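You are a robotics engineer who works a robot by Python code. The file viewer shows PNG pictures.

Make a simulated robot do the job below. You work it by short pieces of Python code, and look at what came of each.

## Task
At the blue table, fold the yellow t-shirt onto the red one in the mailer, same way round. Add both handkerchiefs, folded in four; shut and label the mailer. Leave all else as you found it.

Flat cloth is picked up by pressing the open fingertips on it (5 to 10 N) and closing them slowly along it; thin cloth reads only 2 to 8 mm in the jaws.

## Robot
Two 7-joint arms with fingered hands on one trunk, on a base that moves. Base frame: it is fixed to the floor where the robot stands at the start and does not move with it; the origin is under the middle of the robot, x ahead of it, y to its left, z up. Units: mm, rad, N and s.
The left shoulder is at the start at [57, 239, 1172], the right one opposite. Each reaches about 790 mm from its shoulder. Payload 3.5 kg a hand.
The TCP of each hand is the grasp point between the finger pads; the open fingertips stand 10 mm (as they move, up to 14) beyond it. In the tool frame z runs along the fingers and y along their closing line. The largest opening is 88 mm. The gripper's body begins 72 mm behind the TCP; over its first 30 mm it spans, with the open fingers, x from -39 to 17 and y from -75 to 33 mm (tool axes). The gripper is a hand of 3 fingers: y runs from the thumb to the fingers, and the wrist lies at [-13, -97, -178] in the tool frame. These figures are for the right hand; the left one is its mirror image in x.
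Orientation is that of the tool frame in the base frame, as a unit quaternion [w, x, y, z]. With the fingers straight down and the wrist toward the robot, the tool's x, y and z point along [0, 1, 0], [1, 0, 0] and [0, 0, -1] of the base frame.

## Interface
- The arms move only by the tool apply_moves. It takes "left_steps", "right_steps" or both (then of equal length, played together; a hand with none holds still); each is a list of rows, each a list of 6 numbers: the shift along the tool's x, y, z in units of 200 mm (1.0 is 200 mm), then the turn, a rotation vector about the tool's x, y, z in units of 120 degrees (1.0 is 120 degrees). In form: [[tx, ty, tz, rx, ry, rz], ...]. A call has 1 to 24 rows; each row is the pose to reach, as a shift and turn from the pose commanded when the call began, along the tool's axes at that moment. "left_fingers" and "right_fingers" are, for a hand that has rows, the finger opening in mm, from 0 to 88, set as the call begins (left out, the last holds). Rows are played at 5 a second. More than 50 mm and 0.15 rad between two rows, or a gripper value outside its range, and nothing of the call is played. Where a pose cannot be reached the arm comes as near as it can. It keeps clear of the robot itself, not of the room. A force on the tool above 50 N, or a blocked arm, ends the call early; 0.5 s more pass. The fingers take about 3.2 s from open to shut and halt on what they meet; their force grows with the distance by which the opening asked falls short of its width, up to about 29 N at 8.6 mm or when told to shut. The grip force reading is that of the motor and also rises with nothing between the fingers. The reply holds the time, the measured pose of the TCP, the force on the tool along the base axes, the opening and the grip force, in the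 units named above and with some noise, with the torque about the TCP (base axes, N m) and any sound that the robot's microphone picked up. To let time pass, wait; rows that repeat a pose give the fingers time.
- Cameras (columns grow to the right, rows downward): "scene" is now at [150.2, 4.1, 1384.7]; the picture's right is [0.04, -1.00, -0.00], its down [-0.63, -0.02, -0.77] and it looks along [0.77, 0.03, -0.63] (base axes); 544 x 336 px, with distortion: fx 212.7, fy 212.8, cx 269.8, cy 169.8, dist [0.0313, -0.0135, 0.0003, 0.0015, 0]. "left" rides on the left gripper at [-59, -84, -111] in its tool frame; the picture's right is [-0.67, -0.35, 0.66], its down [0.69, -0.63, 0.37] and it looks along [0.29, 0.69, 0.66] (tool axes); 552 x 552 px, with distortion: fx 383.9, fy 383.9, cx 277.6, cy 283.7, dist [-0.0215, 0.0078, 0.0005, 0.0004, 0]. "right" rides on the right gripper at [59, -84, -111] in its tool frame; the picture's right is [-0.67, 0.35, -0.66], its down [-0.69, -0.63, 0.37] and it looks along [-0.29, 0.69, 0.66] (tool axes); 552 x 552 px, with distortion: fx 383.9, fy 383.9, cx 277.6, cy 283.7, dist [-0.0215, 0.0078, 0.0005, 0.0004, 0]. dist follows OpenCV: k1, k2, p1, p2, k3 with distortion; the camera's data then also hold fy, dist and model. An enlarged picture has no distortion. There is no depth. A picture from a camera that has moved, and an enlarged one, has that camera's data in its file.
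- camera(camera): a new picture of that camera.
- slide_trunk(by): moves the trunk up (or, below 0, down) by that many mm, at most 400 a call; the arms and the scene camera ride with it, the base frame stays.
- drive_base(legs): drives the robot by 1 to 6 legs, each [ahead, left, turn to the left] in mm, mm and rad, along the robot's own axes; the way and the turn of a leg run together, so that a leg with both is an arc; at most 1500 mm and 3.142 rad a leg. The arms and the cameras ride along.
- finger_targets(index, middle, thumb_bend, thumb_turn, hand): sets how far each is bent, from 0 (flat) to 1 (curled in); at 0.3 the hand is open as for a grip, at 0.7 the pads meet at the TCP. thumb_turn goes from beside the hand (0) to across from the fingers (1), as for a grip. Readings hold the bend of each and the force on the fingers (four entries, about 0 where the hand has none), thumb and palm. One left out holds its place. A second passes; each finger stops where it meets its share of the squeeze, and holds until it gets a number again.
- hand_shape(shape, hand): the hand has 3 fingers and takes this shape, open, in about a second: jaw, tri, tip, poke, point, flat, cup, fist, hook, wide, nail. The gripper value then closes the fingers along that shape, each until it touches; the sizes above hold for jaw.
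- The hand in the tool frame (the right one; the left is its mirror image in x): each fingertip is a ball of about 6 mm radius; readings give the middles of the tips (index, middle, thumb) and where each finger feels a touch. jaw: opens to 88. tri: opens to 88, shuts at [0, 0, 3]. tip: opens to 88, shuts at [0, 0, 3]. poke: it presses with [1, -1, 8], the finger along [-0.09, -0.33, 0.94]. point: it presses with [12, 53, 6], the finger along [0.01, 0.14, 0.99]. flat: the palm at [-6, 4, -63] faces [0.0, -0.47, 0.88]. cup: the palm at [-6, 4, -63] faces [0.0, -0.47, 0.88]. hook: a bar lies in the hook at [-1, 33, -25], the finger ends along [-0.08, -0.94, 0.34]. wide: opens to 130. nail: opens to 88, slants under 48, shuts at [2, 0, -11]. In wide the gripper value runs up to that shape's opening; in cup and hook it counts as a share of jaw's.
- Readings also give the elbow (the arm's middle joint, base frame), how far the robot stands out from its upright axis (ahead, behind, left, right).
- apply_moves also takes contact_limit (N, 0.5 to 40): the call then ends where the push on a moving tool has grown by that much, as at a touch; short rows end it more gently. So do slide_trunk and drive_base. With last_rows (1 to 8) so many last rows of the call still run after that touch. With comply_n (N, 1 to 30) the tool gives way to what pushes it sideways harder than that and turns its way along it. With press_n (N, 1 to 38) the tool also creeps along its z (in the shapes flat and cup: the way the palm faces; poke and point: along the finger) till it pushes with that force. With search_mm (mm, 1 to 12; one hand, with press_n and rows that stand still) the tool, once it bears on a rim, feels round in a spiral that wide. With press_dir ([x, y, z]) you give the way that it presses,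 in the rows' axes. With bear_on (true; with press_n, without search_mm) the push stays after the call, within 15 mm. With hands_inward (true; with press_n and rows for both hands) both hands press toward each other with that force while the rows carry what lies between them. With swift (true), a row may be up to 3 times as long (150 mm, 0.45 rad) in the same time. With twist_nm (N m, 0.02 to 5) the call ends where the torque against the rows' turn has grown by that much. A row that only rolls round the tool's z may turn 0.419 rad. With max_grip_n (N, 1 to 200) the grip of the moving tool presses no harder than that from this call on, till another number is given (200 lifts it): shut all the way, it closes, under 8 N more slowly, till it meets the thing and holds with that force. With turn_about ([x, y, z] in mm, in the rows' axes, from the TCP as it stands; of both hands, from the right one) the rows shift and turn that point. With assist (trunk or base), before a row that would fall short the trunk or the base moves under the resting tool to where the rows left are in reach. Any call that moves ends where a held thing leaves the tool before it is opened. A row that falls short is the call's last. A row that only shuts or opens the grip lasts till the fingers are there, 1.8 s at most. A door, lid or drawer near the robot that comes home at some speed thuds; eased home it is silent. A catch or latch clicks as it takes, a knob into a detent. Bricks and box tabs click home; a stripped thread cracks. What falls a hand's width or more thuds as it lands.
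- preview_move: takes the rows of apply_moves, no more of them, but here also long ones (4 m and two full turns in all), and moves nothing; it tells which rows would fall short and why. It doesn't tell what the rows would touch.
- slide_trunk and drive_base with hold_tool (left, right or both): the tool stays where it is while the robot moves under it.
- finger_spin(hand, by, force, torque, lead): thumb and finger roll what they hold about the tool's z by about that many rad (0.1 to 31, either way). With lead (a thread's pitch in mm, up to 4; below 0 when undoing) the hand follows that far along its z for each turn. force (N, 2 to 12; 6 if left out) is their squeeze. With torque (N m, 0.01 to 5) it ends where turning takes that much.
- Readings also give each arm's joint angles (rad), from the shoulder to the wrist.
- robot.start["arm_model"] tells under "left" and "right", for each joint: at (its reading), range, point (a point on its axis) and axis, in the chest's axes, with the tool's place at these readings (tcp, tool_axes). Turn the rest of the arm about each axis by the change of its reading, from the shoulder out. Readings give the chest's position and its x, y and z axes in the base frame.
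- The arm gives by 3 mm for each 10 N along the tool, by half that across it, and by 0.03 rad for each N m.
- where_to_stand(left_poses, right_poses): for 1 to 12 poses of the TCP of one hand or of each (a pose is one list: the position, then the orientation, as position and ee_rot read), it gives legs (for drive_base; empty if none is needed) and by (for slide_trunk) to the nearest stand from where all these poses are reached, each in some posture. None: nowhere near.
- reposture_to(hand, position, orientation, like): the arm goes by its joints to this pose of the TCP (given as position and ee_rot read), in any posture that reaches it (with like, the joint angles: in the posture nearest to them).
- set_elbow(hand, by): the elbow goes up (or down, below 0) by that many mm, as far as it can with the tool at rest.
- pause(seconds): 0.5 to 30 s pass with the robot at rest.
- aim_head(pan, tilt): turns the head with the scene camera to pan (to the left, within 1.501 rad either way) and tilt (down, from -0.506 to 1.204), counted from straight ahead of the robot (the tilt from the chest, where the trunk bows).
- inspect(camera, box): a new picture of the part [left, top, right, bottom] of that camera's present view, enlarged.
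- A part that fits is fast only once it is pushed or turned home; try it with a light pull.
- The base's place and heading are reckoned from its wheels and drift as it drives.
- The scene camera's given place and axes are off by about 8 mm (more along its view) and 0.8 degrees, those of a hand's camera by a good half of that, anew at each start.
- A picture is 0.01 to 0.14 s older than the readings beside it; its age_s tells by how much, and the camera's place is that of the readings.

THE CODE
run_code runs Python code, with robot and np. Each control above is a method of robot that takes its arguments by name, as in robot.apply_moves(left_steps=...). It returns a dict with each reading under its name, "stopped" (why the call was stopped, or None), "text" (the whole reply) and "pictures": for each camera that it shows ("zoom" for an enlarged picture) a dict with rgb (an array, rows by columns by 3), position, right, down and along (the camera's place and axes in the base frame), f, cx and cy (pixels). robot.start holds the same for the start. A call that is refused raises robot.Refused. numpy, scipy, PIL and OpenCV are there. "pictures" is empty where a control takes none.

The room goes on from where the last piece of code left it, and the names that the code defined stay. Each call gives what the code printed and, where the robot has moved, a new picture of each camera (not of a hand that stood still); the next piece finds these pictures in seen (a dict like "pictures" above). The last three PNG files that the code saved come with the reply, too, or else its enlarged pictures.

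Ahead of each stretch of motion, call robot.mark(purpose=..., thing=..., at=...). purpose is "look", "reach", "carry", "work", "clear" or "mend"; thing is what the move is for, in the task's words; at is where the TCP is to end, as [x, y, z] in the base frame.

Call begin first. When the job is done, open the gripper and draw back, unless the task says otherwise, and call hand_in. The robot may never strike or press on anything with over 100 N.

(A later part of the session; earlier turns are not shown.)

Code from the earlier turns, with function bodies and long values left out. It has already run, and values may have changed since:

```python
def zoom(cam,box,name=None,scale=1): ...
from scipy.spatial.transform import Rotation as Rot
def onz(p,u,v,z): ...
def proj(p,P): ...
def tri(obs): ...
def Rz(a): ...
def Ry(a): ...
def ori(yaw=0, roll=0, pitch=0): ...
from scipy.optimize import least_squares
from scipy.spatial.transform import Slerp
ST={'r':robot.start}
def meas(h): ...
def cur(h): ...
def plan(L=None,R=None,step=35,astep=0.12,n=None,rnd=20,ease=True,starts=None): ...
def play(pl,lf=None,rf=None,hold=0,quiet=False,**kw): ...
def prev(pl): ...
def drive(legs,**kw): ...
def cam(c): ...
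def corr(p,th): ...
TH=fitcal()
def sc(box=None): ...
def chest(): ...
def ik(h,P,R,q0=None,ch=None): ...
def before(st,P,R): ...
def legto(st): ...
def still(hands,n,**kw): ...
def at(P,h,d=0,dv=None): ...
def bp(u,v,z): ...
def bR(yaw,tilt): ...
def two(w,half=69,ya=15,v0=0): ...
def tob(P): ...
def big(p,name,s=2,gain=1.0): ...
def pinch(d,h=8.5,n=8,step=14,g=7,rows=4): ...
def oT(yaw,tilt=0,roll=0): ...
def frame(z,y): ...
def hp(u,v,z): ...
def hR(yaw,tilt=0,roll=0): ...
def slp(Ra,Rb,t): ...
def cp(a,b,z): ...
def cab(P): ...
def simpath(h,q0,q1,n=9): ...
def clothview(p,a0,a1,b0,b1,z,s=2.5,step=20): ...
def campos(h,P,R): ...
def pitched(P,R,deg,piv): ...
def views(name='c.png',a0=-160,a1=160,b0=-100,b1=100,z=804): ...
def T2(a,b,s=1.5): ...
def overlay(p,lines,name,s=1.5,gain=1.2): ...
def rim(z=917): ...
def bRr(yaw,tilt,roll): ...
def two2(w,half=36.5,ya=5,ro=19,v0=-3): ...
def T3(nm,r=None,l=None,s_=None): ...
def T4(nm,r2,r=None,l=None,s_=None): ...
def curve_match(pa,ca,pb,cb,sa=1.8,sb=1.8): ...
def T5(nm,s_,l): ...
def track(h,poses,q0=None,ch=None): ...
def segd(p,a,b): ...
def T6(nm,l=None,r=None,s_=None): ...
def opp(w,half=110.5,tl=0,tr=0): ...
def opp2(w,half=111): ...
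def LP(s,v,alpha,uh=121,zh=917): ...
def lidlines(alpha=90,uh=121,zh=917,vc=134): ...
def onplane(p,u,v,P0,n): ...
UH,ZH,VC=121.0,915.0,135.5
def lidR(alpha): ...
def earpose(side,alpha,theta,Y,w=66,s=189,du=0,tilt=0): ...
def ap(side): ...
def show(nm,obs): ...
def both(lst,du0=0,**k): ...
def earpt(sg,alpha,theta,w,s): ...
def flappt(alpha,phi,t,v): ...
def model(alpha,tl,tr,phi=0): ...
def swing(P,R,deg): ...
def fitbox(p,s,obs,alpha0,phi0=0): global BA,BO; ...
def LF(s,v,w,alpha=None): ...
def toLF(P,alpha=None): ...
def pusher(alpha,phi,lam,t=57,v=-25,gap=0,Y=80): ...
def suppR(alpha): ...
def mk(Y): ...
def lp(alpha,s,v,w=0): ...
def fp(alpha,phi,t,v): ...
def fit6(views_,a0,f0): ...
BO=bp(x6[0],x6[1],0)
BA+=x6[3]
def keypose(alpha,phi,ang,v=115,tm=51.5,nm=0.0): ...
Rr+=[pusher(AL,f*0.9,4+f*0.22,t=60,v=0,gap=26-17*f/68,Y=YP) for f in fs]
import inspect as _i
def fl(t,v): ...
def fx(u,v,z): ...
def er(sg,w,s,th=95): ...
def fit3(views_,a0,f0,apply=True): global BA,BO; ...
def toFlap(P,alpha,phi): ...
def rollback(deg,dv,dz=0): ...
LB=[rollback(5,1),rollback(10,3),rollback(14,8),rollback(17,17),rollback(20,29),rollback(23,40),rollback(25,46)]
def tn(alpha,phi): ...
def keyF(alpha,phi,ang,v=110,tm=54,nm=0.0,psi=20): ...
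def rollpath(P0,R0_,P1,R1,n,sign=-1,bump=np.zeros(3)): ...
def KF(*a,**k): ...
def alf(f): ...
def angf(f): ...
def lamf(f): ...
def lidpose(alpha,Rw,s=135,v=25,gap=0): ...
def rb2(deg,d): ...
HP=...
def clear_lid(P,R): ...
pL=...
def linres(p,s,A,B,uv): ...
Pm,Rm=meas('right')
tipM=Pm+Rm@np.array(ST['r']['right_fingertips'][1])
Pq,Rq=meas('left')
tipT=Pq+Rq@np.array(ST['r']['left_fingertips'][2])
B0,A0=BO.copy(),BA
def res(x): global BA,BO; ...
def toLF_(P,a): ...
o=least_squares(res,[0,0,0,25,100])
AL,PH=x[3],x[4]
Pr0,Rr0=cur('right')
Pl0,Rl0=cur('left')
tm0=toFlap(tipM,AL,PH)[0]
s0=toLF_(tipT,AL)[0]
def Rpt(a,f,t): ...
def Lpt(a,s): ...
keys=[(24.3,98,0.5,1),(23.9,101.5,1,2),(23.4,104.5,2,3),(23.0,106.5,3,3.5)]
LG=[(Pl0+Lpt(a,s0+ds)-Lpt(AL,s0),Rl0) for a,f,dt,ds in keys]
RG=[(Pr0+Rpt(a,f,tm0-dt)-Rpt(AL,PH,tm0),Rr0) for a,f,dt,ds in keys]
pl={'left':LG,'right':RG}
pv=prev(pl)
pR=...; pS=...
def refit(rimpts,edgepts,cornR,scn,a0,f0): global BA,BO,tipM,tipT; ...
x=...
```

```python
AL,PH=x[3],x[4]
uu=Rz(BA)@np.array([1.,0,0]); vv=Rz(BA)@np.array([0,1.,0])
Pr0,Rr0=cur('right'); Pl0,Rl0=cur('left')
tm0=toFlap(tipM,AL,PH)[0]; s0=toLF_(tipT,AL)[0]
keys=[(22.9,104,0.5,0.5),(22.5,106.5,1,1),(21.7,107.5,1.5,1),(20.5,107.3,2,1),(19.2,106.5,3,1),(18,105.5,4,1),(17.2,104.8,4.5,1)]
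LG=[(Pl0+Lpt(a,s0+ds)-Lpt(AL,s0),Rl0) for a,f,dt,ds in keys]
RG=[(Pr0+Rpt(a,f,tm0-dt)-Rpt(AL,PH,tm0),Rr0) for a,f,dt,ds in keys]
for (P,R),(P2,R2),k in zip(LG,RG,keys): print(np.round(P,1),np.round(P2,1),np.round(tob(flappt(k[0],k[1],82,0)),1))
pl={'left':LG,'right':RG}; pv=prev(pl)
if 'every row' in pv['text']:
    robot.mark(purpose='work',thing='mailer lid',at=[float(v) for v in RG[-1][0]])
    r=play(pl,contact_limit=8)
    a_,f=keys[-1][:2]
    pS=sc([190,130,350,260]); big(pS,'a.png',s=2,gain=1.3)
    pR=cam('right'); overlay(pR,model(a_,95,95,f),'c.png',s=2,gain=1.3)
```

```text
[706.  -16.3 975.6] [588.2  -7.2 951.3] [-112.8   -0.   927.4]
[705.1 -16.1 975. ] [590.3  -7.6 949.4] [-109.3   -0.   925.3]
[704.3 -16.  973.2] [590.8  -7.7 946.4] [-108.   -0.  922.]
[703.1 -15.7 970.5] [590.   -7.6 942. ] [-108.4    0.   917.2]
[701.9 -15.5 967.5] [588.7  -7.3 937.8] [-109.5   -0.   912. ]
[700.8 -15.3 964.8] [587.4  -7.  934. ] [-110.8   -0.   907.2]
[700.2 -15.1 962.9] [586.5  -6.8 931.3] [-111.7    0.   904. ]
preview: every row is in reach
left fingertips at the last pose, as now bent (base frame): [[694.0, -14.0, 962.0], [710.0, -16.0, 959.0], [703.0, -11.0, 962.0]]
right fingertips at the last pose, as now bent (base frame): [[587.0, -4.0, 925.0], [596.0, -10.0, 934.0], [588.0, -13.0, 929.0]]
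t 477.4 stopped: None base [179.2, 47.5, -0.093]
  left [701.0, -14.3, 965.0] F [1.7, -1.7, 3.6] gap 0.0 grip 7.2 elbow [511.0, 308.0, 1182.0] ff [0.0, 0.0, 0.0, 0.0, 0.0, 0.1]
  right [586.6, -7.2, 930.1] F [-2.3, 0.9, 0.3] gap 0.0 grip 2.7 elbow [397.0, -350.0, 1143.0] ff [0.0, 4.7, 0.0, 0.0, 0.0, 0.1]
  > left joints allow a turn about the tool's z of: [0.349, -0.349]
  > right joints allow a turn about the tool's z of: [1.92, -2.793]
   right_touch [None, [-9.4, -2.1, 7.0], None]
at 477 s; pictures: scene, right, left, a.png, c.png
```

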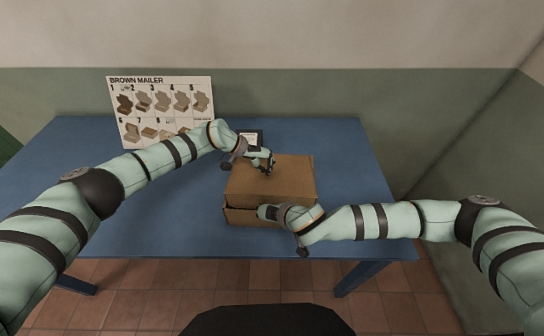

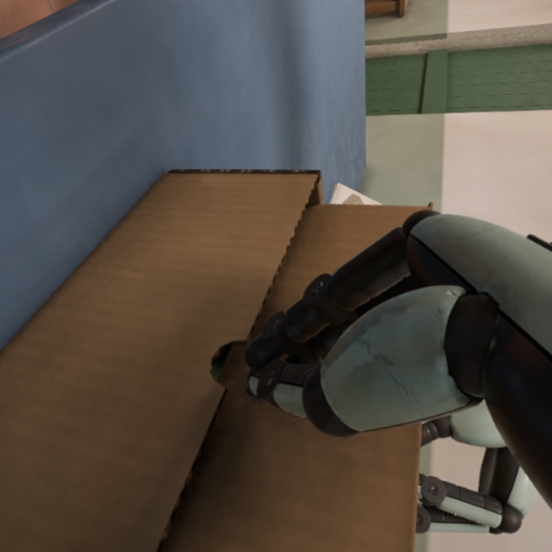

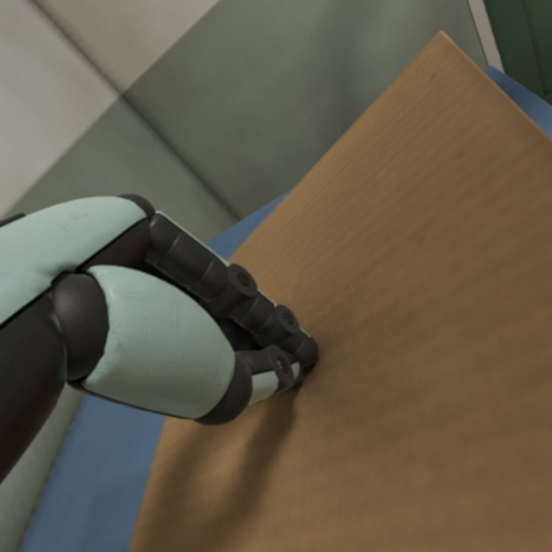

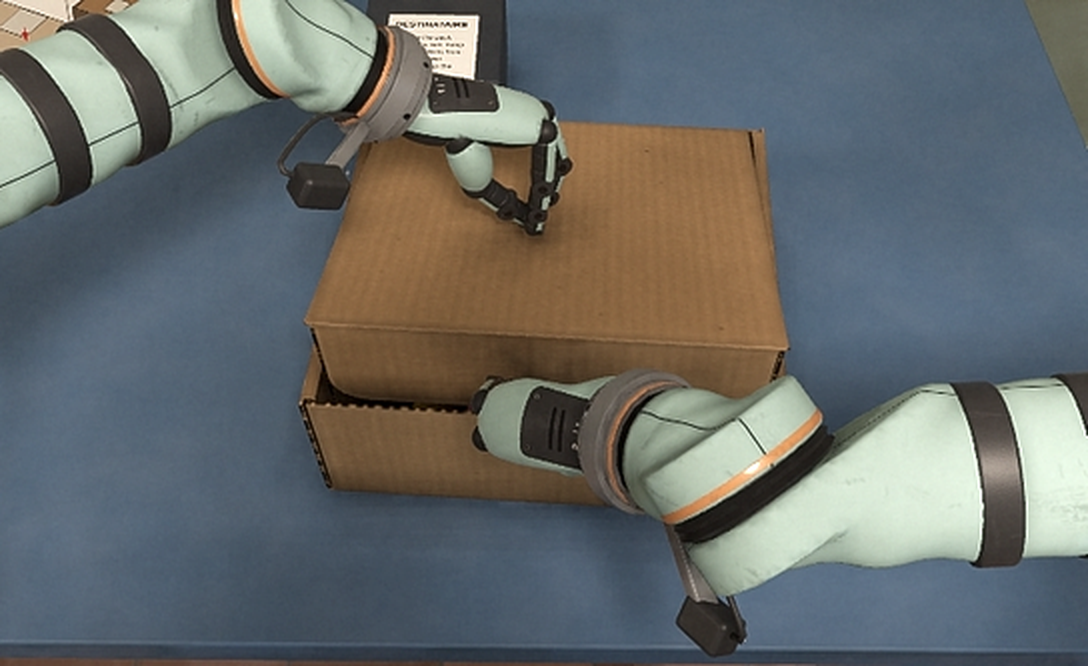

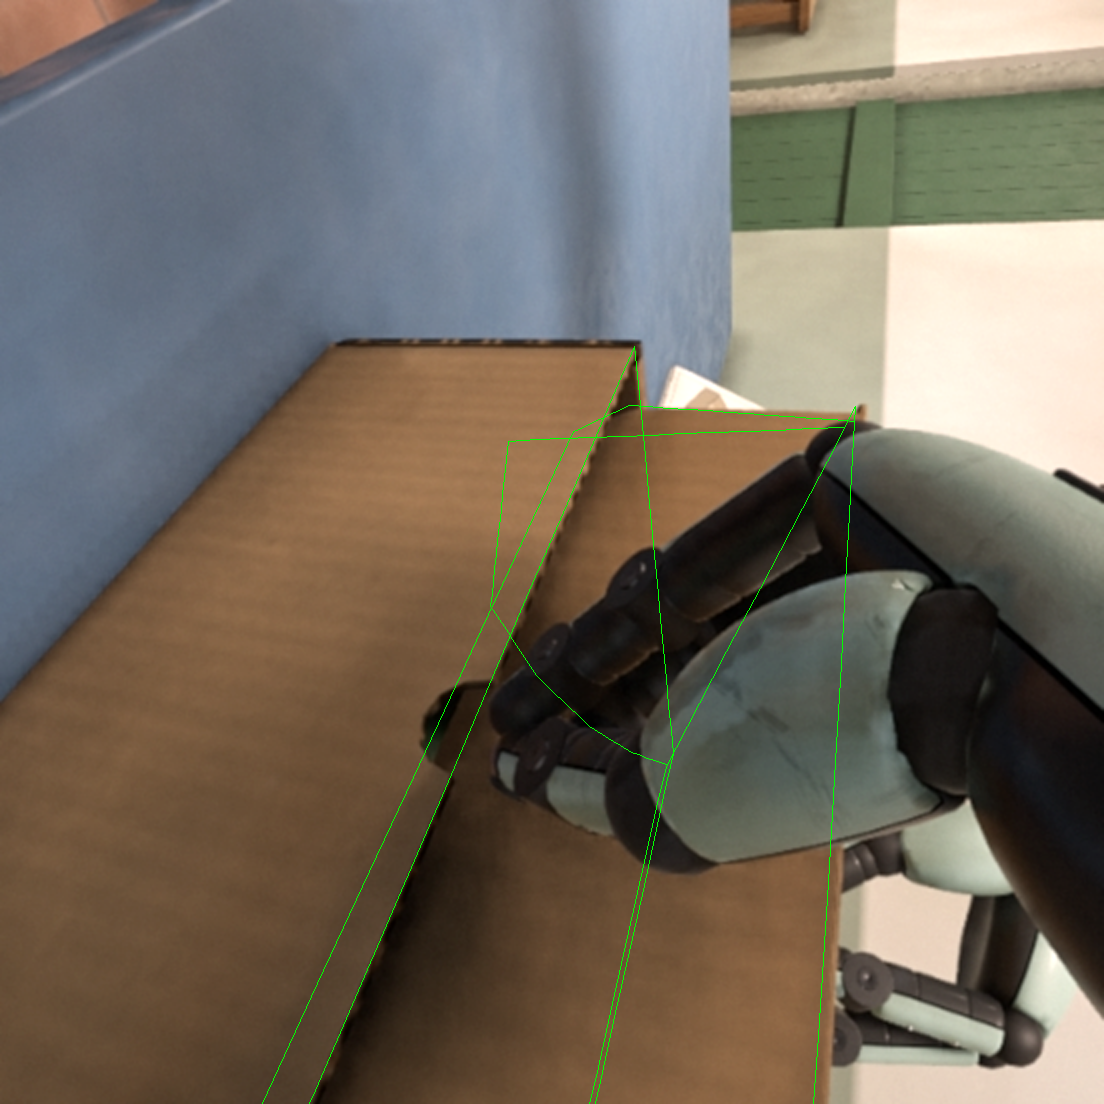

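```python
Pr0,Rr0=cur('right'); Pl0,Rl0=cur('left')
a0=17.2; s1=s0+1
als=[16.6,15.6,14.2,12.5,10.5,8.5,6.5,4.5,2.8,1.4,0.5]
LH=[(Pl0+Lpt(a,s1)-Lpt(a0,s1),Rl0) for a in als]
dr=[(2,0),(7,1),(14,4),(21,9),(26,15),(29,22),(30,28),(30,32),(30,34),(30,35),(30,35)]
RH=[(Pr0-uu*a+np.array([0,0,b])-vv*0.8*b,Rr0) for a,b in dr]
pl={'left':LH,'right':RH}; pv=prev(pl)
if 'every row' in pv['text']:
    robot.mark(purpose='work',thing='mailer lid',at=[float(v) for v in LH[-1][0]])
    r=play(pl,contact_limit=14)
    pS=sc([190,130,350,260]); big(pS,'a.png',s=2,gain=1.3)
    pR=cam('right'); overlay(pR,model(0,90,90,90)[:1]+[rim()],'c.png',s=2,gain=1.3)
```

```text
preview: every row is in reach
left fingertips at the last pose, as now bent (base frame): [[687.0, -14.0, 921.0], [702.0, -15.0, 918.0], [695.0, -11.0, 922.0]]
right fingertips at the last pose, as now bent (base frame): [[552.0, -26.0, 960.0], [561.0, -31.0, 969.0], [554.0, -34.0, 964.0]]
t 480.9 stopped: None base [179.2, 47.5, -0.093]
  left [691.8, -12.9, 923.5] F [0.0, -1.3, 3.4] gap 0.0 grip 3.0 elbow [501.0, 301.0, 1160.0] ff [0.0, 4.9, 0.1, 0.0, 0.1, 0.0]
  right [552.9, -28.9, 965.3] F [1.2, 1.9, -0.1] gap 0.0 grip 2.5 elbow [384.0, -380.0, 1159.0] ff [0.1, 0.0, 0.0, 0.1, 0.0, 0.0]
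  > left joints allow a turn about the tool's z of: [0.349, -0.175]
  > right joints allow a turn about the tool's z of: [1.92, -3.142]
   left_touch [None, [11.5, -0.2, 6.4], None]
at 481 s; pictures: scene, right, left, a.png, c.png
```

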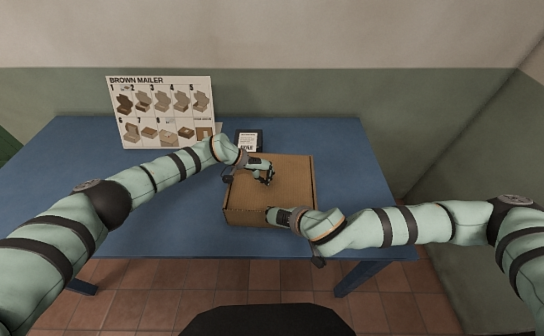

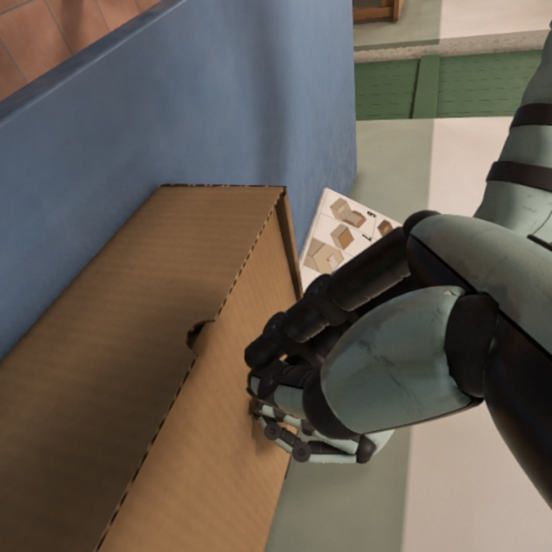

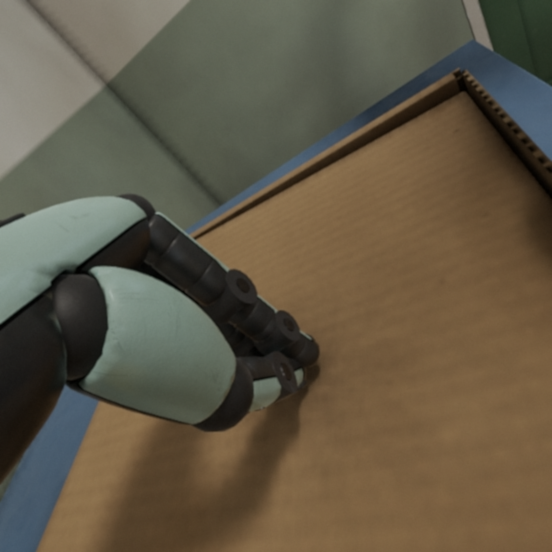

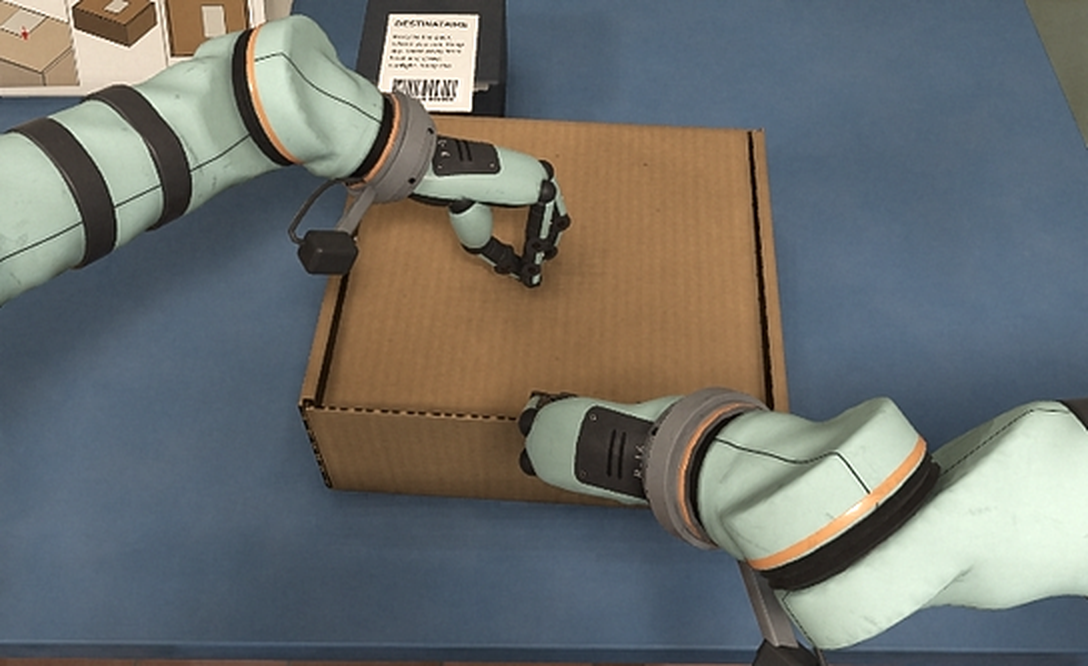

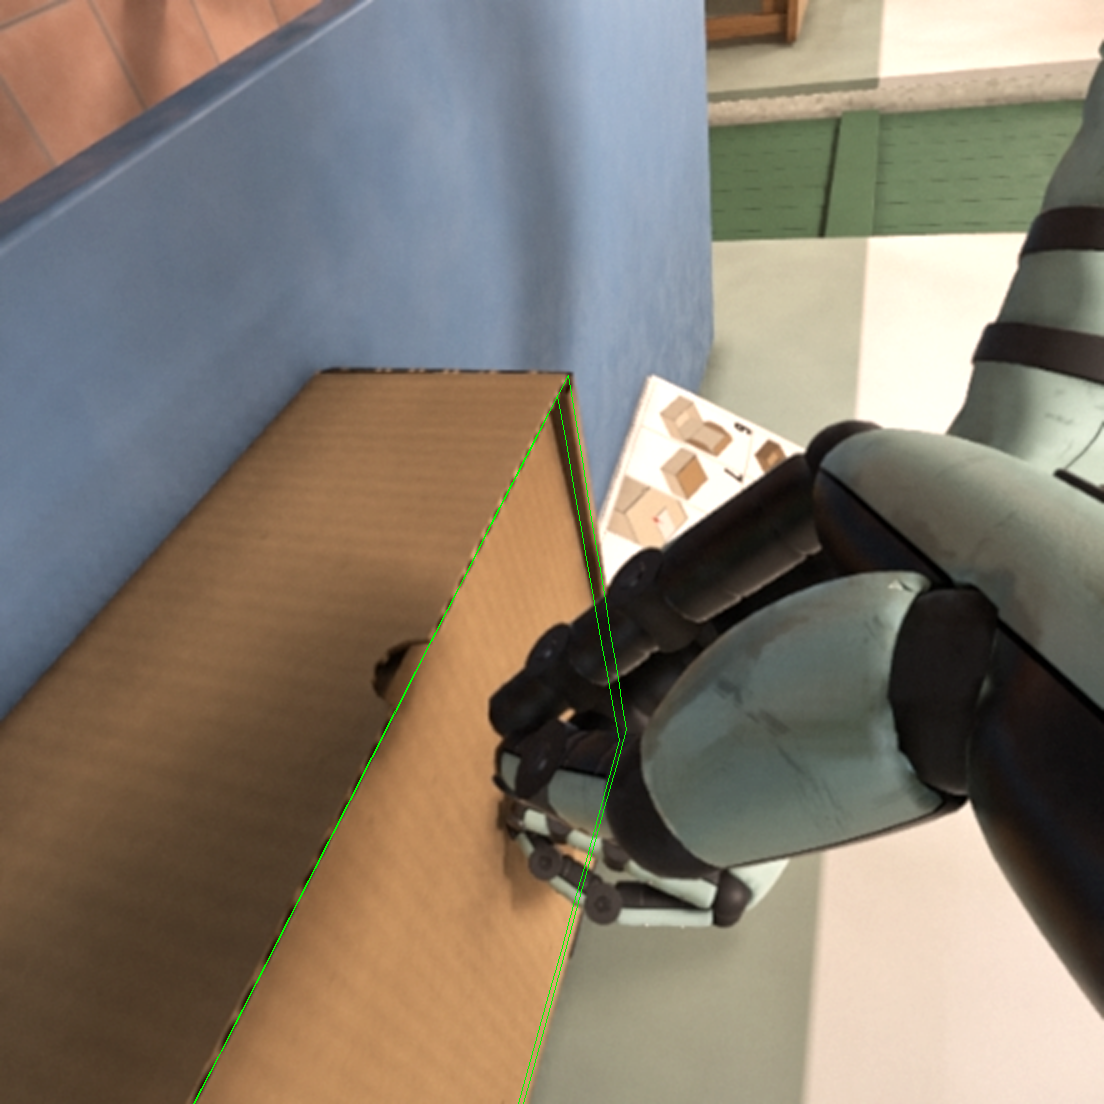

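```python
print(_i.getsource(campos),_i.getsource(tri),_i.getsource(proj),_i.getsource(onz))
pD=sc([225,120,275,165]); big(pD,'a.png',s=2,gain=1.2); print(np.asarray(pD['rgb']).shape)
pC=sc([150,110,225,155]); big(pC,'b.png',s=2,gain=1.0)
print({k:(v if k!='rgb' else None) for k,v in pL.items()})
```

```text
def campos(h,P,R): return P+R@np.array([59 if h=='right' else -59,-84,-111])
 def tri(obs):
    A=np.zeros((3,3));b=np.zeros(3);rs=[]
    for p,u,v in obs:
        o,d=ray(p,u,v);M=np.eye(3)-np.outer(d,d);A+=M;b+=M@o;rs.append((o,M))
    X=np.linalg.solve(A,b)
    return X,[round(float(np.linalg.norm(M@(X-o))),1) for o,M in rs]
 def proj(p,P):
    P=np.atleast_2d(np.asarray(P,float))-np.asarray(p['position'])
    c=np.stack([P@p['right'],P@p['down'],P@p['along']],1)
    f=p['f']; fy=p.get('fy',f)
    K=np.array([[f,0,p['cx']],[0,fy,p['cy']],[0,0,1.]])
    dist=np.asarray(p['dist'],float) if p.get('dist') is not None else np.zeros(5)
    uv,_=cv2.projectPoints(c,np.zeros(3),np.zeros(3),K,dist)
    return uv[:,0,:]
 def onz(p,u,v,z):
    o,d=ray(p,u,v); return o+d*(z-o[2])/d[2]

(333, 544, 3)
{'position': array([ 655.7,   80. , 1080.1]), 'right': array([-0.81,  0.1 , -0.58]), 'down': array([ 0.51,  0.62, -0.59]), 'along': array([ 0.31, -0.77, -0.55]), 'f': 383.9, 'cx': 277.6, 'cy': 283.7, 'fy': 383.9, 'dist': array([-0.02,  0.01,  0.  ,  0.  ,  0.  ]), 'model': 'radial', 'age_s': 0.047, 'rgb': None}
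at 481 s; pictures: a.png, b.png
```

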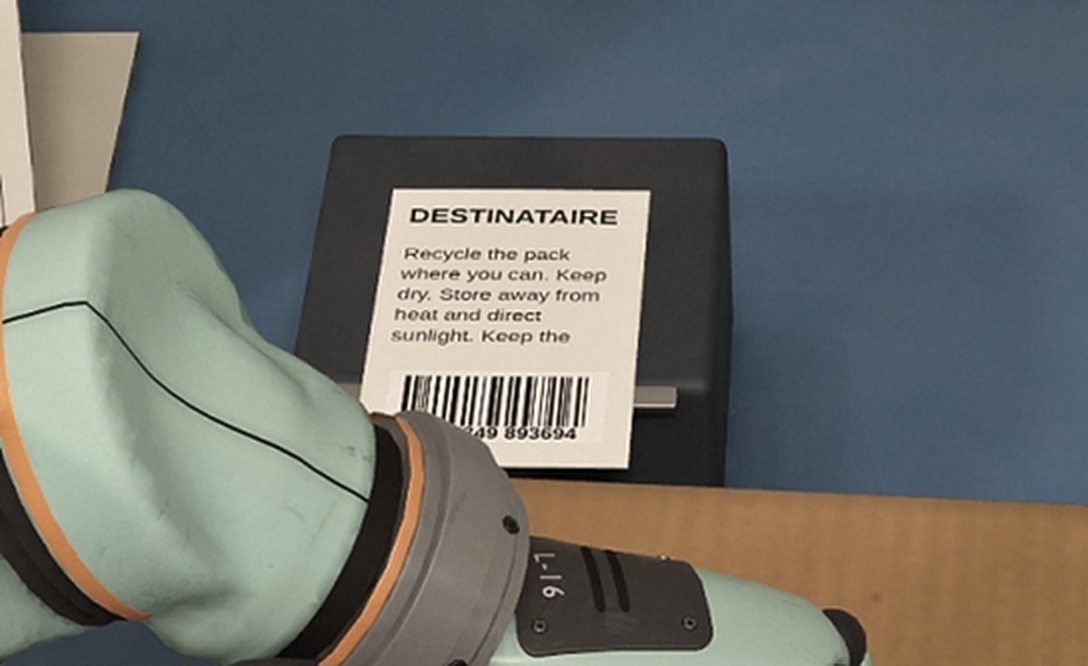

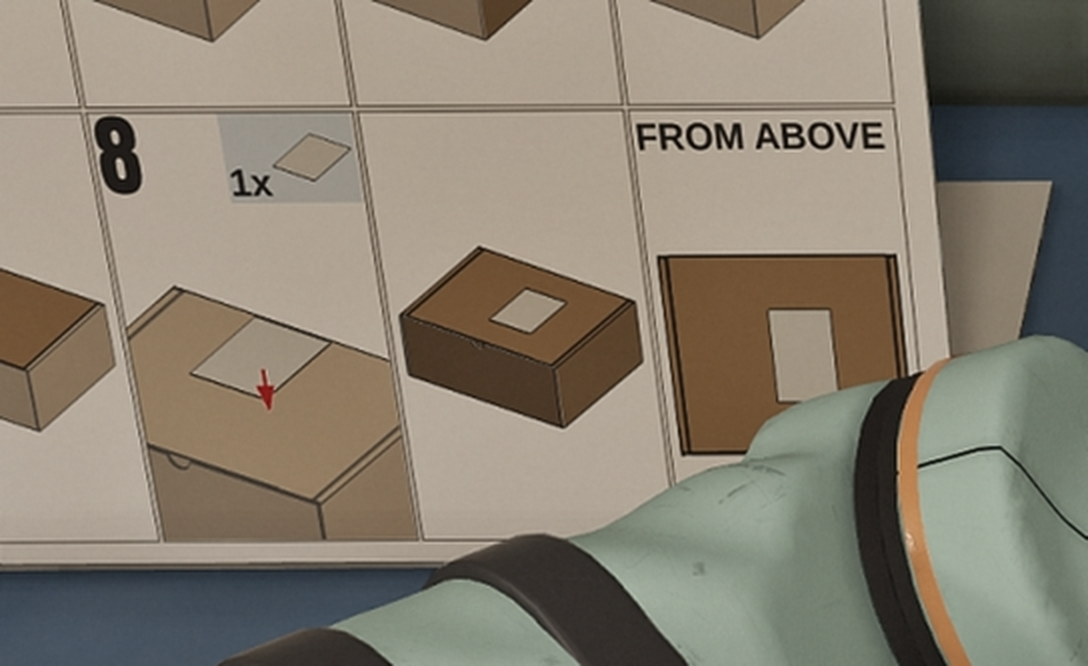

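```python
def fakepic(h,P,R):
    p=cam(h); P0,R0_=meas(h); q=dict(p); q['rgb']=None
    M=R@R0_.T
    q['position']=np.array(P)+M@(p['position']-P0)
    for k in ('right','down','along'): q[k]=M@p[k]
    return q
pL451=fakepic('left',[611.2,146.6,1046.4],LB[-1][1])
pR438=fakepic('right',[598.7,-38.2,1146.7],Rr[0][1])
def U(p,u,v,s=2): return (p,(u+.5)/s-.5,(v+.5)/s-.5)
pts={'TL':[U(pL451,316,7),U(pD,394,189)],'TR':[U(pL451,427,99),U(pD,651,191)],'BR':[U(pL451,423,246),U(pD,628,469)],'BL':[U(pL451,295,165),U(pS,375,111)],
 'barR':[U(pL451,442,218),U(pD,676,403)],'topBR':[U(pL451,449,95),U(pD,724,141)],'botFL':[U(pL451,194,175),U(pS,365,143)],'topFL':[U(pL451,262,90),U(pS,355,84)]}
LP={}
for k,o in pts.items():
    X,rs=tri(o); LP[k]=X; print(k,np.round(X,1),rs,np.round(tob(X),1),np.round((proj(pR438,X[None])[0]+.5)*1.5-.5))
print(np.linalg.norm(LP['TL']-LP['TR']),np.linalg.norm(LP['TR']-LP['BR']))
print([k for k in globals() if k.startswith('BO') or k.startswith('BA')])
```

```text
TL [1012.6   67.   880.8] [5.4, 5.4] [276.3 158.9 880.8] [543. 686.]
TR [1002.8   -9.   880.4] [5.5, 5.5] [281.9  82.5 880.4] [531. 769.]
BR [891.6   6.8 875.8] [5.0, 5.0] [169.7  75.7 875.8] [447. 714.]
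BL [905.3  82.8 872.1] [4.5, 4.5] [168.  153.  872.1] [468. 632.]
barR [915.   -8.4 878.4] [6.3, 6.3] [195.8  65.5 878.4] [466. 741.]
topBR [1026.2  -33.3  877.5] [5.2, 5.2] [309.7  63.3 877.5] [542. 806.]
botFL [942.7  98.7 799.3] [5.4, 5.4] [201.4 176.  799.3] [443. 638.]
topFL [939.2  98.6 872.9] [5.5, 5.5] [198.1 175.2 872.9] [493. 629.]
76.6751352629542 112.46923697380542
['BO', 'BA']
at 481 s; pictures: none, as the robot has not moved
```

```python
Pl0,Rl0=cur('left')
robot.mark(purpose='work',thing='mailer lid',at=[float(v) for v in Pl0-np.array([0,0,3.])])
pl={'left':[(Pl0-np.array([0,0,d]),Rl0) for d in (1.5,3,3)]}
r=play(pl,contact_limit=9)
P,R=meas('left'); print([np.round(tob(P+R@np.array(p)),1) for p in r['left_fingertips']])
pz=zoom('right',[170,170,330,380]); big(pz,'a.png',s=1.5,gain=1.4)
```

```text
t 482.0 stopped: None base [179.2, 47.5, -0.093]
  left [691.9, -13.5, 922.4] F [-0.1, -1.5, 7.7] gap 0.0 grip 2.9 elbow [501.0, 299.0, 1159.0] ff [0.0, 9.6, 0.0, 0.0, 0.0, 0.1]
  > left joints allow a turn about the tool's z of: [0.349, -0.175]
   left_touch [None, [12.1, 0.3, 8.0], None]
[array([-28.1,  14.2, 920.8]), array([-12.5,  16.7, 917.9]), array([-19.9,  20.1, 920.4])]
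at 482 s; pictures: scene, a.png
```

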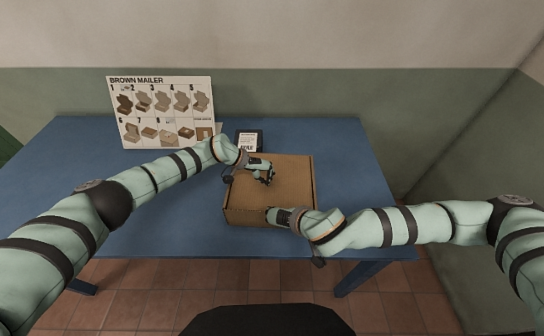

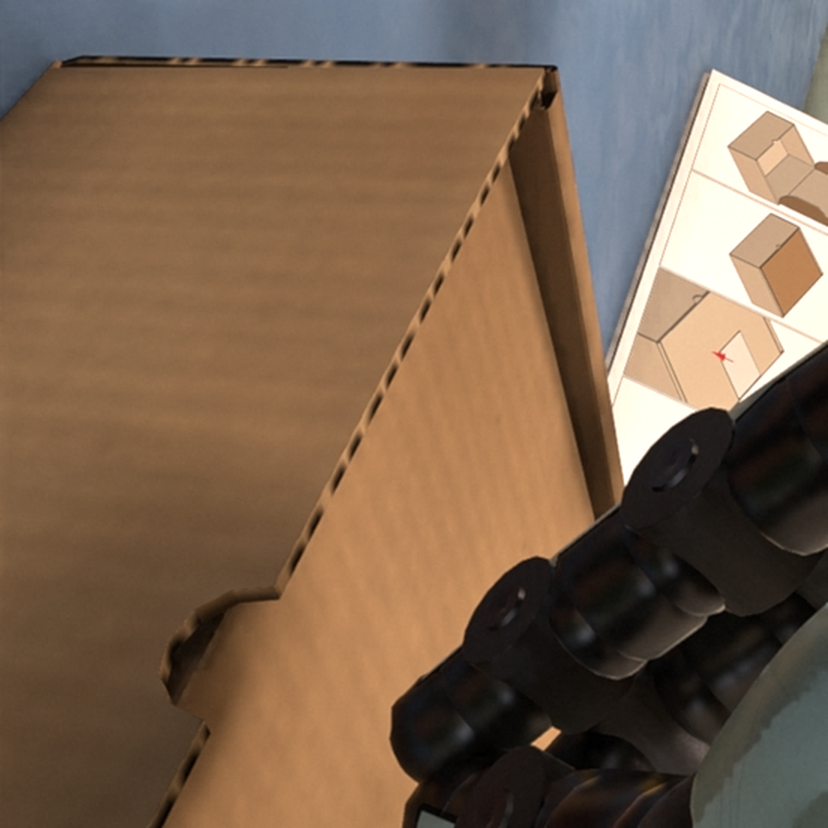

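```python
def labR(psi,pitch,head=None):
    # left hand, thumb up, pointing psi to the right of the box's u axis
    hd=BA if head is None else head
    z=Rz(hd-psi)@np.array([np.cos(np.radians(pitch)),0,-np.sin(np.radians(pitch))])
    y=Rz(hd-psi)@np.array([-np.sin(np.radians(pitch)),0,-np.cos(np.radians(pitch))])
    return frame(z,y)
print(ST['r']['stands out'],ST['r']['trunk travel left (down, up)'],chest()[0])
hd=ST['r']['robot x, y, heading'][2]; DRV=90; dv=DRV*np.array([np.cos(hd),np.sin(hd),0])
RLAB=labR(47,8)
Pl0,Rl0=cur('left')
hov=(bp(118,205,955)-dv,RLAB)
P1=Pl0+np.array([0,0,35])
C,A=chest()
best=None
for bump in (np.array([0,0,50.]),np.array([0,0,60.])-40*uu,np.array([0,0,70.])-70*uu):
    path=[(Pl0+np.array([0,0,8]),Rl0),(Pl0+np.array([0,0,25]),Rl0)]+rollpath(Pl0+np.array([0,0,25]),Rl0,*hov,28,sign=+1,bump=bump)
    tr=track('left',path)
    HP2=np.vstack([HP,[[0,6,9],[0,-7,9]]])
    def clear_box(P,R):
        return min(np.linalg.norm([max(0,abs(q[0])-123),max(0,abs(q[1])-145),max(0,q[2]-917)]) for q in [tob(P+R@p) for p in HP2[3:]])
    print(np.round(bump),'err',round(max(t[1] for t in tr),1),'step',round(max(Rot.from_matrix(a[1].T@b[1]).magnitude() for a,b in zip(path[:-1],path[1:])),3),[int(clear_box(*p)) for p in path[::2]])
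    for i in range(1,30,4): print('  ',np.round(tr[i][0],2),round(tr[i][1],1),np.round(tr[i][2]),np.round(tr[i][3]))
q=tr[-1][0]
for P,R in ((bp(181,135,878),RLAB),(bp(150,135,960),Rot.from_rotvec(np.radians(10)*vv).as_matrix()@RLAB),(bp(-43,22,955),Rot.from_rotvec(np.radians(22)*vv).as_matrix()@RLAB)):
    q,e,el,wr=ik('left',P,R,q,(C+dv,A)); print(np.round(q,2),round(e,1),np.round(el),np.round(wr))
```

```text
[570.0, 260.0, 350.0, 470.0] [-369.0, 85.0] [ 159.7   46.9 1294.4]
[ 0.  0. 50.] err 4.4 step 0.12 [0, 21, 34, 45, 55, 63, 68, 71, 72, 70, 60, 50, 48, 52, 53]
   [ 1.05  0.42 -1.13  0.99 -1.45  0.96  1.95] 0.0 [ 505.  306. 1170.] [ 712.  121. 1096.]
   [ 1.26  0.28 -1.23  0.58 -1.43  1.46  1.32] 0.0 [ 522.  243. 1212.] [ 763.  107. 1134.]
   [ 1.42  0.09 -1.48  0.2  -1.5   1.82  0.7 ] 4.4 [ 514.  176. 1241.] [ 777.   82. 1174.]
   [ 1.48  0.26 -1.57  0.59 -1.63  1.72  0.58] 0.0 [ 531.  218. 1267.] [ 763.   64. 1198.]
   [ 1.49  0.49 -1.6   1.07 -1.79  1.46  0.58] 0.0 [ 539.  282. 1289.] [ 722.   78. 1201.]
   [ 1.42  0.69 -1.62  1.41 -2.    1.13  0.53] 0.0 [ 530.  349. 1288.] [ 681.  130. 1178.]
   [ 1.25  0.87 -1.59  1.51 -2.06  0.68  0.29] 0.0 [ 504.  410. 1260.] [ 665.  211. 1129.]
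   [ 0.95  0.87 -1.29  1.31 -1.45  0.51 -0.79] 0.0 [ 470.  436. 1197.] [ 681.  284. 1076.]
[-39.   8.  60.] err 0.0 step 0.12 [0, 22, 37, 51, 62, 71, 78, 81, 82, 79, 68, 56, 51, 54, 53]
   [ 1.05  0.42 -1.13  0.99 -1.45  0.96  1.95] 0.0 [ 505.  306. 1170.] [ 712.  121. 1096.]
   [ 1.22  0.38 -1.24  0.81 -1.44  1.38  1.46] 0.0 [ 523.  276. 1210.] [ 747.  111. 1138.]
   [ 1.37  0.37 -1.4   0.8  -1.54  1.63  1.07] 0.0 [ 533.  260. 1249.] [ 752.   86. 1180.]
   [ 1.46  0.46 -1.51  1.04 -1.67  1.62  0.86] 0.0 [ 539.  277. 1281.] [ 725.   72. 1208.]
   [ 1.49  0.6  -1.58  1.35 -1.85  1.45  0.75] 0.0 [ 537.  316. 1300.] [ 684.   86. 1211.]
   [ 1.42  0.77 -1.62  1.58 -2.08  1.15  0.64] 0.0 [ 525.  369. 1296.] [ 651.  136. 1185.]
   [ 1.25  0.9  -1.61  1.59 -2.12  0.68  0.36] 0.0 [ 500.  420. 1266.] [ 650.  214. 1133.]
   [ 0.95  0.87 -1.3   1.31 -1.44  0.51 -0.79] 0.0 [ 470.  436. 1198.] [ 681.  284. 1076.]
[-69.  14.  70.] err 0.0 step 0.12 [0, 23, 40, 56, 69, 80, 87, 91, 91, 88, 77, 63, 55, 56, 53]
   [ 1.05  0.42 -1.13  0.99 -1.45  0.96  1.95] 0.0 [ 505.  306. 1170.] [ 712.  121. 1096.]
   [ 1.2   0.44 -1.24  0.94 -1.45  1.33  1.54] 0.0 [ 523.  294. 1210.] [ 735.  113. 1142.]
   [ 1.35  0.48 -1.39  1.03 -1.54  1.56  1.21] 0.0 [ 534.  292. 1253.] [ 729.   91. 1188.]
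   [ 1.46  0.56 -1.5   1.26 -1.68  1.58  1.  ] 0.0 [ 538.  306. 1290.] [ 696.   77. 1217.]
   [ 1.5   0.68 -1.59  1.52 -1.87  1.43  0.86] 0.0 [ 534.  336. 1311.] [ 655.   92. 1220.]
   [ 1.44  0.82 -1.64  1.7  -2.11  1.15  0.73] 0.0 [ 521.  381. 1306.] [ 629.  141. 1193.]
   [ 1.27  0.93 -1.64  1.65 -2.16  0.68  0.43] 0.0 [ 498.  425. 1274.] [ 639.  216. 1137.]
   [ 0.96  0.88 -1.32  1.31 -1.42  0.5  -0.79] 0.0 [ 471.  436. 1200.] [ 681.  284. 1076.]
[ 0.98  0.29 -1.12  0.44 -1.24  0.67 -1.41] 0.1 [ 579.  266. 1140.] [819. 195. 999.]
[ 1.12  0.66 -1.37  1.09 -1.47  0.72 -0.7 ] 0.0 [ 598.  357. 1207.] [ 811.  196. 1100.]
[ 0.93  0.72 -1.3   1.89 -2.35  0.98  0.26] 0.0 [ 566.  392. 1168.] [ 630.  118. 1112.]
at 482 s; pictures: none, as the robot has not moved
```

```python
DZ=100
hov=(bp(112,208,950+DZ)-dv,RLAB)
Pa=Pl0+np.array([0,0,32])
path=[(Pl0+np.array([0,0,10]),Rl0),(Pa,Rl0)]+rollpath(Pa,Rl0,*hov,24,sign=+1,bump=np.array([0,0,25.])-55*uu+15*vv)
RPR=Rz(BA)@Ry(-10)@ori(70)
Pr0,Rr0=cur('right')
plr=plan(R=[(Pr0+np.array([0,0,50])-vv*15,Slerp([0,1],Rot.from_matrix([Rr0,RPR]))(0.3).as_matrix()),(bp(40,-85,985+DZ)-dv,RPR)],n=26)['right']
tr=track('left',path); print(max(t[1] for t in tr),max(Rot.from_matrix(a[1].T@b[1]).magnitude() for a,b in zip(path[:-1],path[1:])),np.round(tr[-1][0],2))
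print('hand gap',min(np.linalg.norm((P+R@p)-(P2+R2@(q*np.array([-1,1,1])))) for (P,R),(P2,R2) in zip(path,plr) for p in HP for q in HP))
q=tr[-1][0]
for P,R in ((bp(181,135,878),RLAB),(bp(150,135,960),Rot.from_rotvec(np.radians(10)*vv).as_matrix()@RLAB),(bp(-43,22,955),Rot.from_rotvec(np.radians(22)*vv).as_matrix()@RLAB)):
    q,e,el,wr=ik('left',P,R,q,(C+dv-np.array([0,0,DZ]),A)); print(np.round(q,2),round(e,1),np.round(el),np.round(wr))
robot.mark(purpose='reach',thing='label',at=[float(v) for v in bp(181,135,878)])
for a,b in ((0,13),(13,26)):
    pl={'left':path[a:b],'right':plr[a:b]}; pv=prev(pl)
    if 'every row' not in pv['text']: break
    r=play(pl,lf=30 if a else None)
    if r['stopped']: break
pS=sc([190,120,350,260]); big(pS,'a.png',s=2,gain=1.3)
```

```text
0.0076988004760748996 0.14040364778694372 [ 1.12  1.06 -1.34  1.55 -1.52  0.58 -0.57]
hand gap 74.15418177594664
[ 1.11  0.62 -1.32  1.02 -1.46  0.59 -0.78] 0.0 [ 598.  348. 1100.] [819. 195. 999.]
[ 1.29  0.81 -1.39  1.31 -1.5   0.82 -0.53] 0.0 [ 604.  383. 1171.] [ 811.  196. 1100.]
[ 1.21  0.85 -1.34  2.06 -2.16  1.01  0.4 ] 0.0 [ 594.  400. 1156.] [ 630.  118. 1112.]
preview: every row is in reach
left fingertips at the last pose, as now bent (base frame): [[678.0, 97.0, 1020.0], [682.0, 81.0, 1019.0], [684.0, 90.0, 1023.0]]
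right fingertips at the last pose, as now bent (base frame): [[578.0, -63.0, 1033.0], [589.0, -69.0, 1038.0], [580.0, -72.0, 1036.0]]
t 485.7 stopped: None base [179.2, 47.5, -0.093]
  left [678.4, 91.3, 1023.0] F [-0.1, -1.8, -1.1] gap 0.0 grip 2.7 elbow [538.0, 317.0, 1297.0] ff [0.0, 0.0, 0.0, 0.0, 0.1, 0.0]
  right [580.1, -66.1, 1036.7] F [2.5, 1.0, -0.1] gap 0.0 grip 3.2 elbow [394.0, -412.0, 1243.0] ff [0.1, 0.0, 0.0, 0.0, 0.0, 0.0]
  > left joints allow a turn about the tool's z of: [2.269, -1.571]
  > right joints allow a turn about the tool's z of: [2.094, -4.712]
preview: every row is in reach
left fingertips at the last pose, as now bent (base frame): [[778.0, 158.0, 1051.0], [765.0, 149.0, 1048.0], [770.0, 154.0, 1055.0]]
right fingertips at the last pose, as now bent (base frame): [[642.0, -112.0, 1080.0], [653.0, -120.0, 1083.0], [643.0, -121.0, 1082.0]]
t 489.2 stopped: None base [179.2, 47.5, -0.093]
  left [772.4, 157.5, 1050.0] F [-4.5, -1.1, -0.1] gap 27.9 grip 0.0 elbow [470.0, 468.0, 1269.0] ff [0.0, 0.0, 0.0, 0.0, 0.0, 0.1]
  right [644.6, -115.9, 1084.0] F [0.0, 1.0, 0.9] gap 0.0 grip 2.5 elbow [396.0, -420.0, 1309.1] ff [0.0, 0.0, 0.0, 0.1, 0.1, 0.0]
  > left joints allow a turn about the tool's z of: [0.175, -4.363]
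  > right joints allow a turn about the tool's z of: [1.745, -4.363]
at 489 s; pictures: scene, right, left, a.png
```

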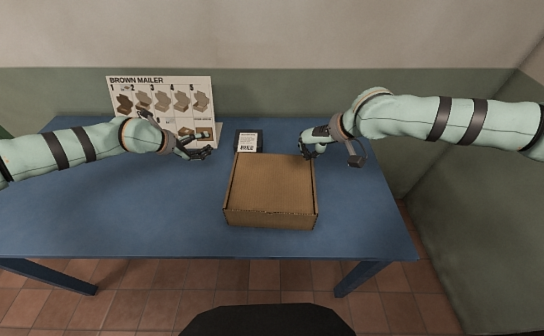

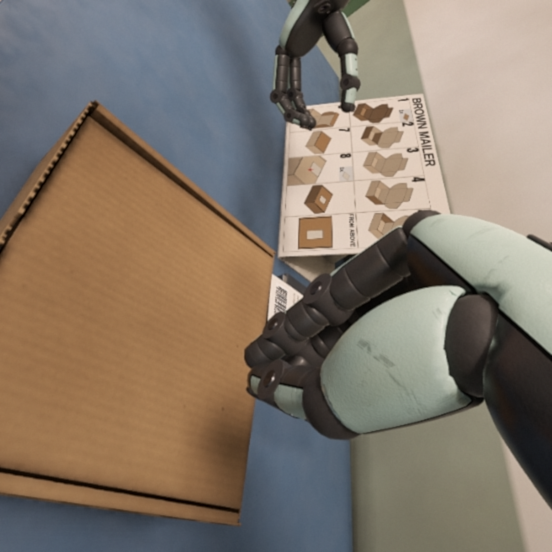

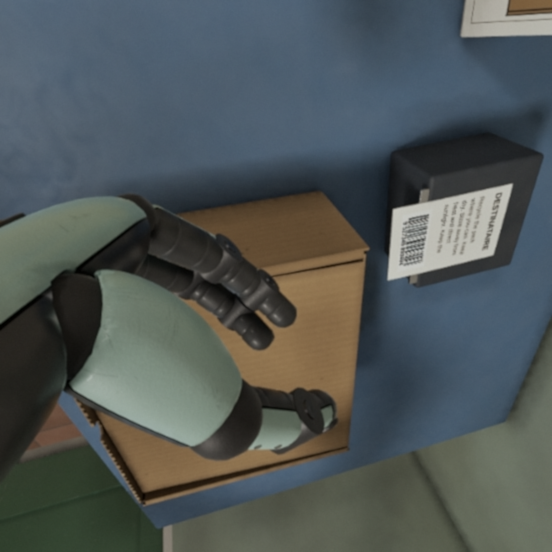

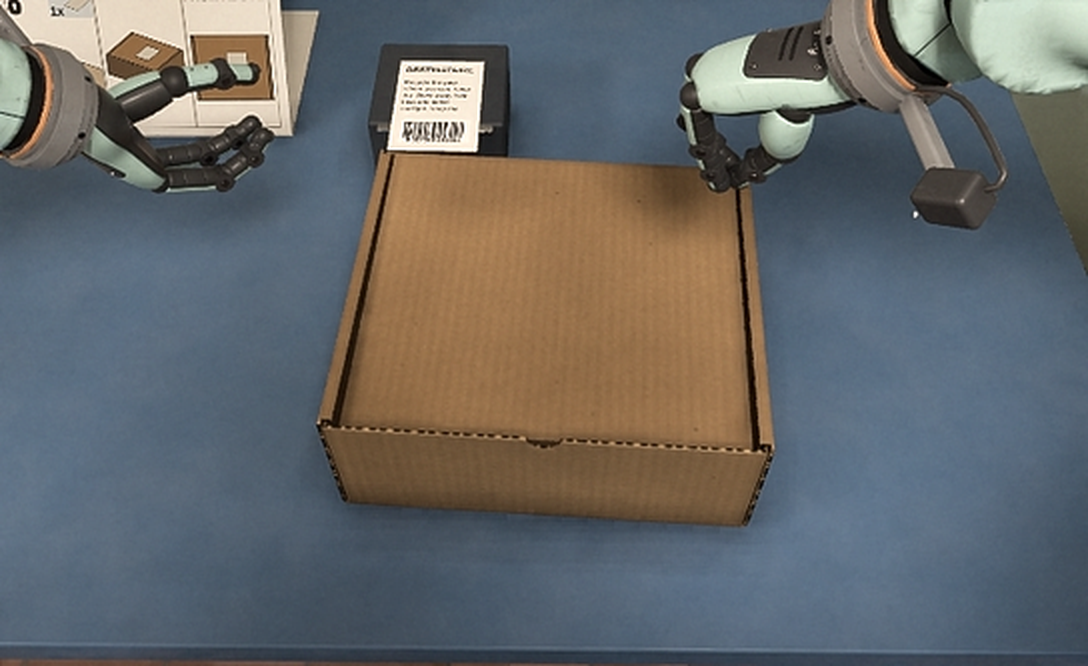

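```python
pL1=zoom('left',[360,130,552,322]); big(pL1,'a.png',s=2,gain=1.4)
pD1=sc([225,120,275,165]); big(pD1,'b.png',s=2,gain=1.3)
pS1=pS; pR1=cam('right'); pL1f=cam('left')
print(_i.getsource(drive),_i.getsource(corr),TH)
```

```text
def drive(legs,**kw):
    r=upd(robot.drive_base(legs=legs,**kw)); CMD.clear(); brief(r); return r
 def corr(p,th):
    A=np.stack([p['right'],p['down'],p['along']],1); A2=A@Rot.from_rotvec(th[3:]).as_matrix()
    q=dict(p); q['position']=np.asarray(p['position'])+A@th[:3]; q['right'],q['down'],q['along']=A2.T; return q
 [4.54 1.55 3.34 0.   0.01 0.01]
at 489 s; pictures: a.png, b.png
```

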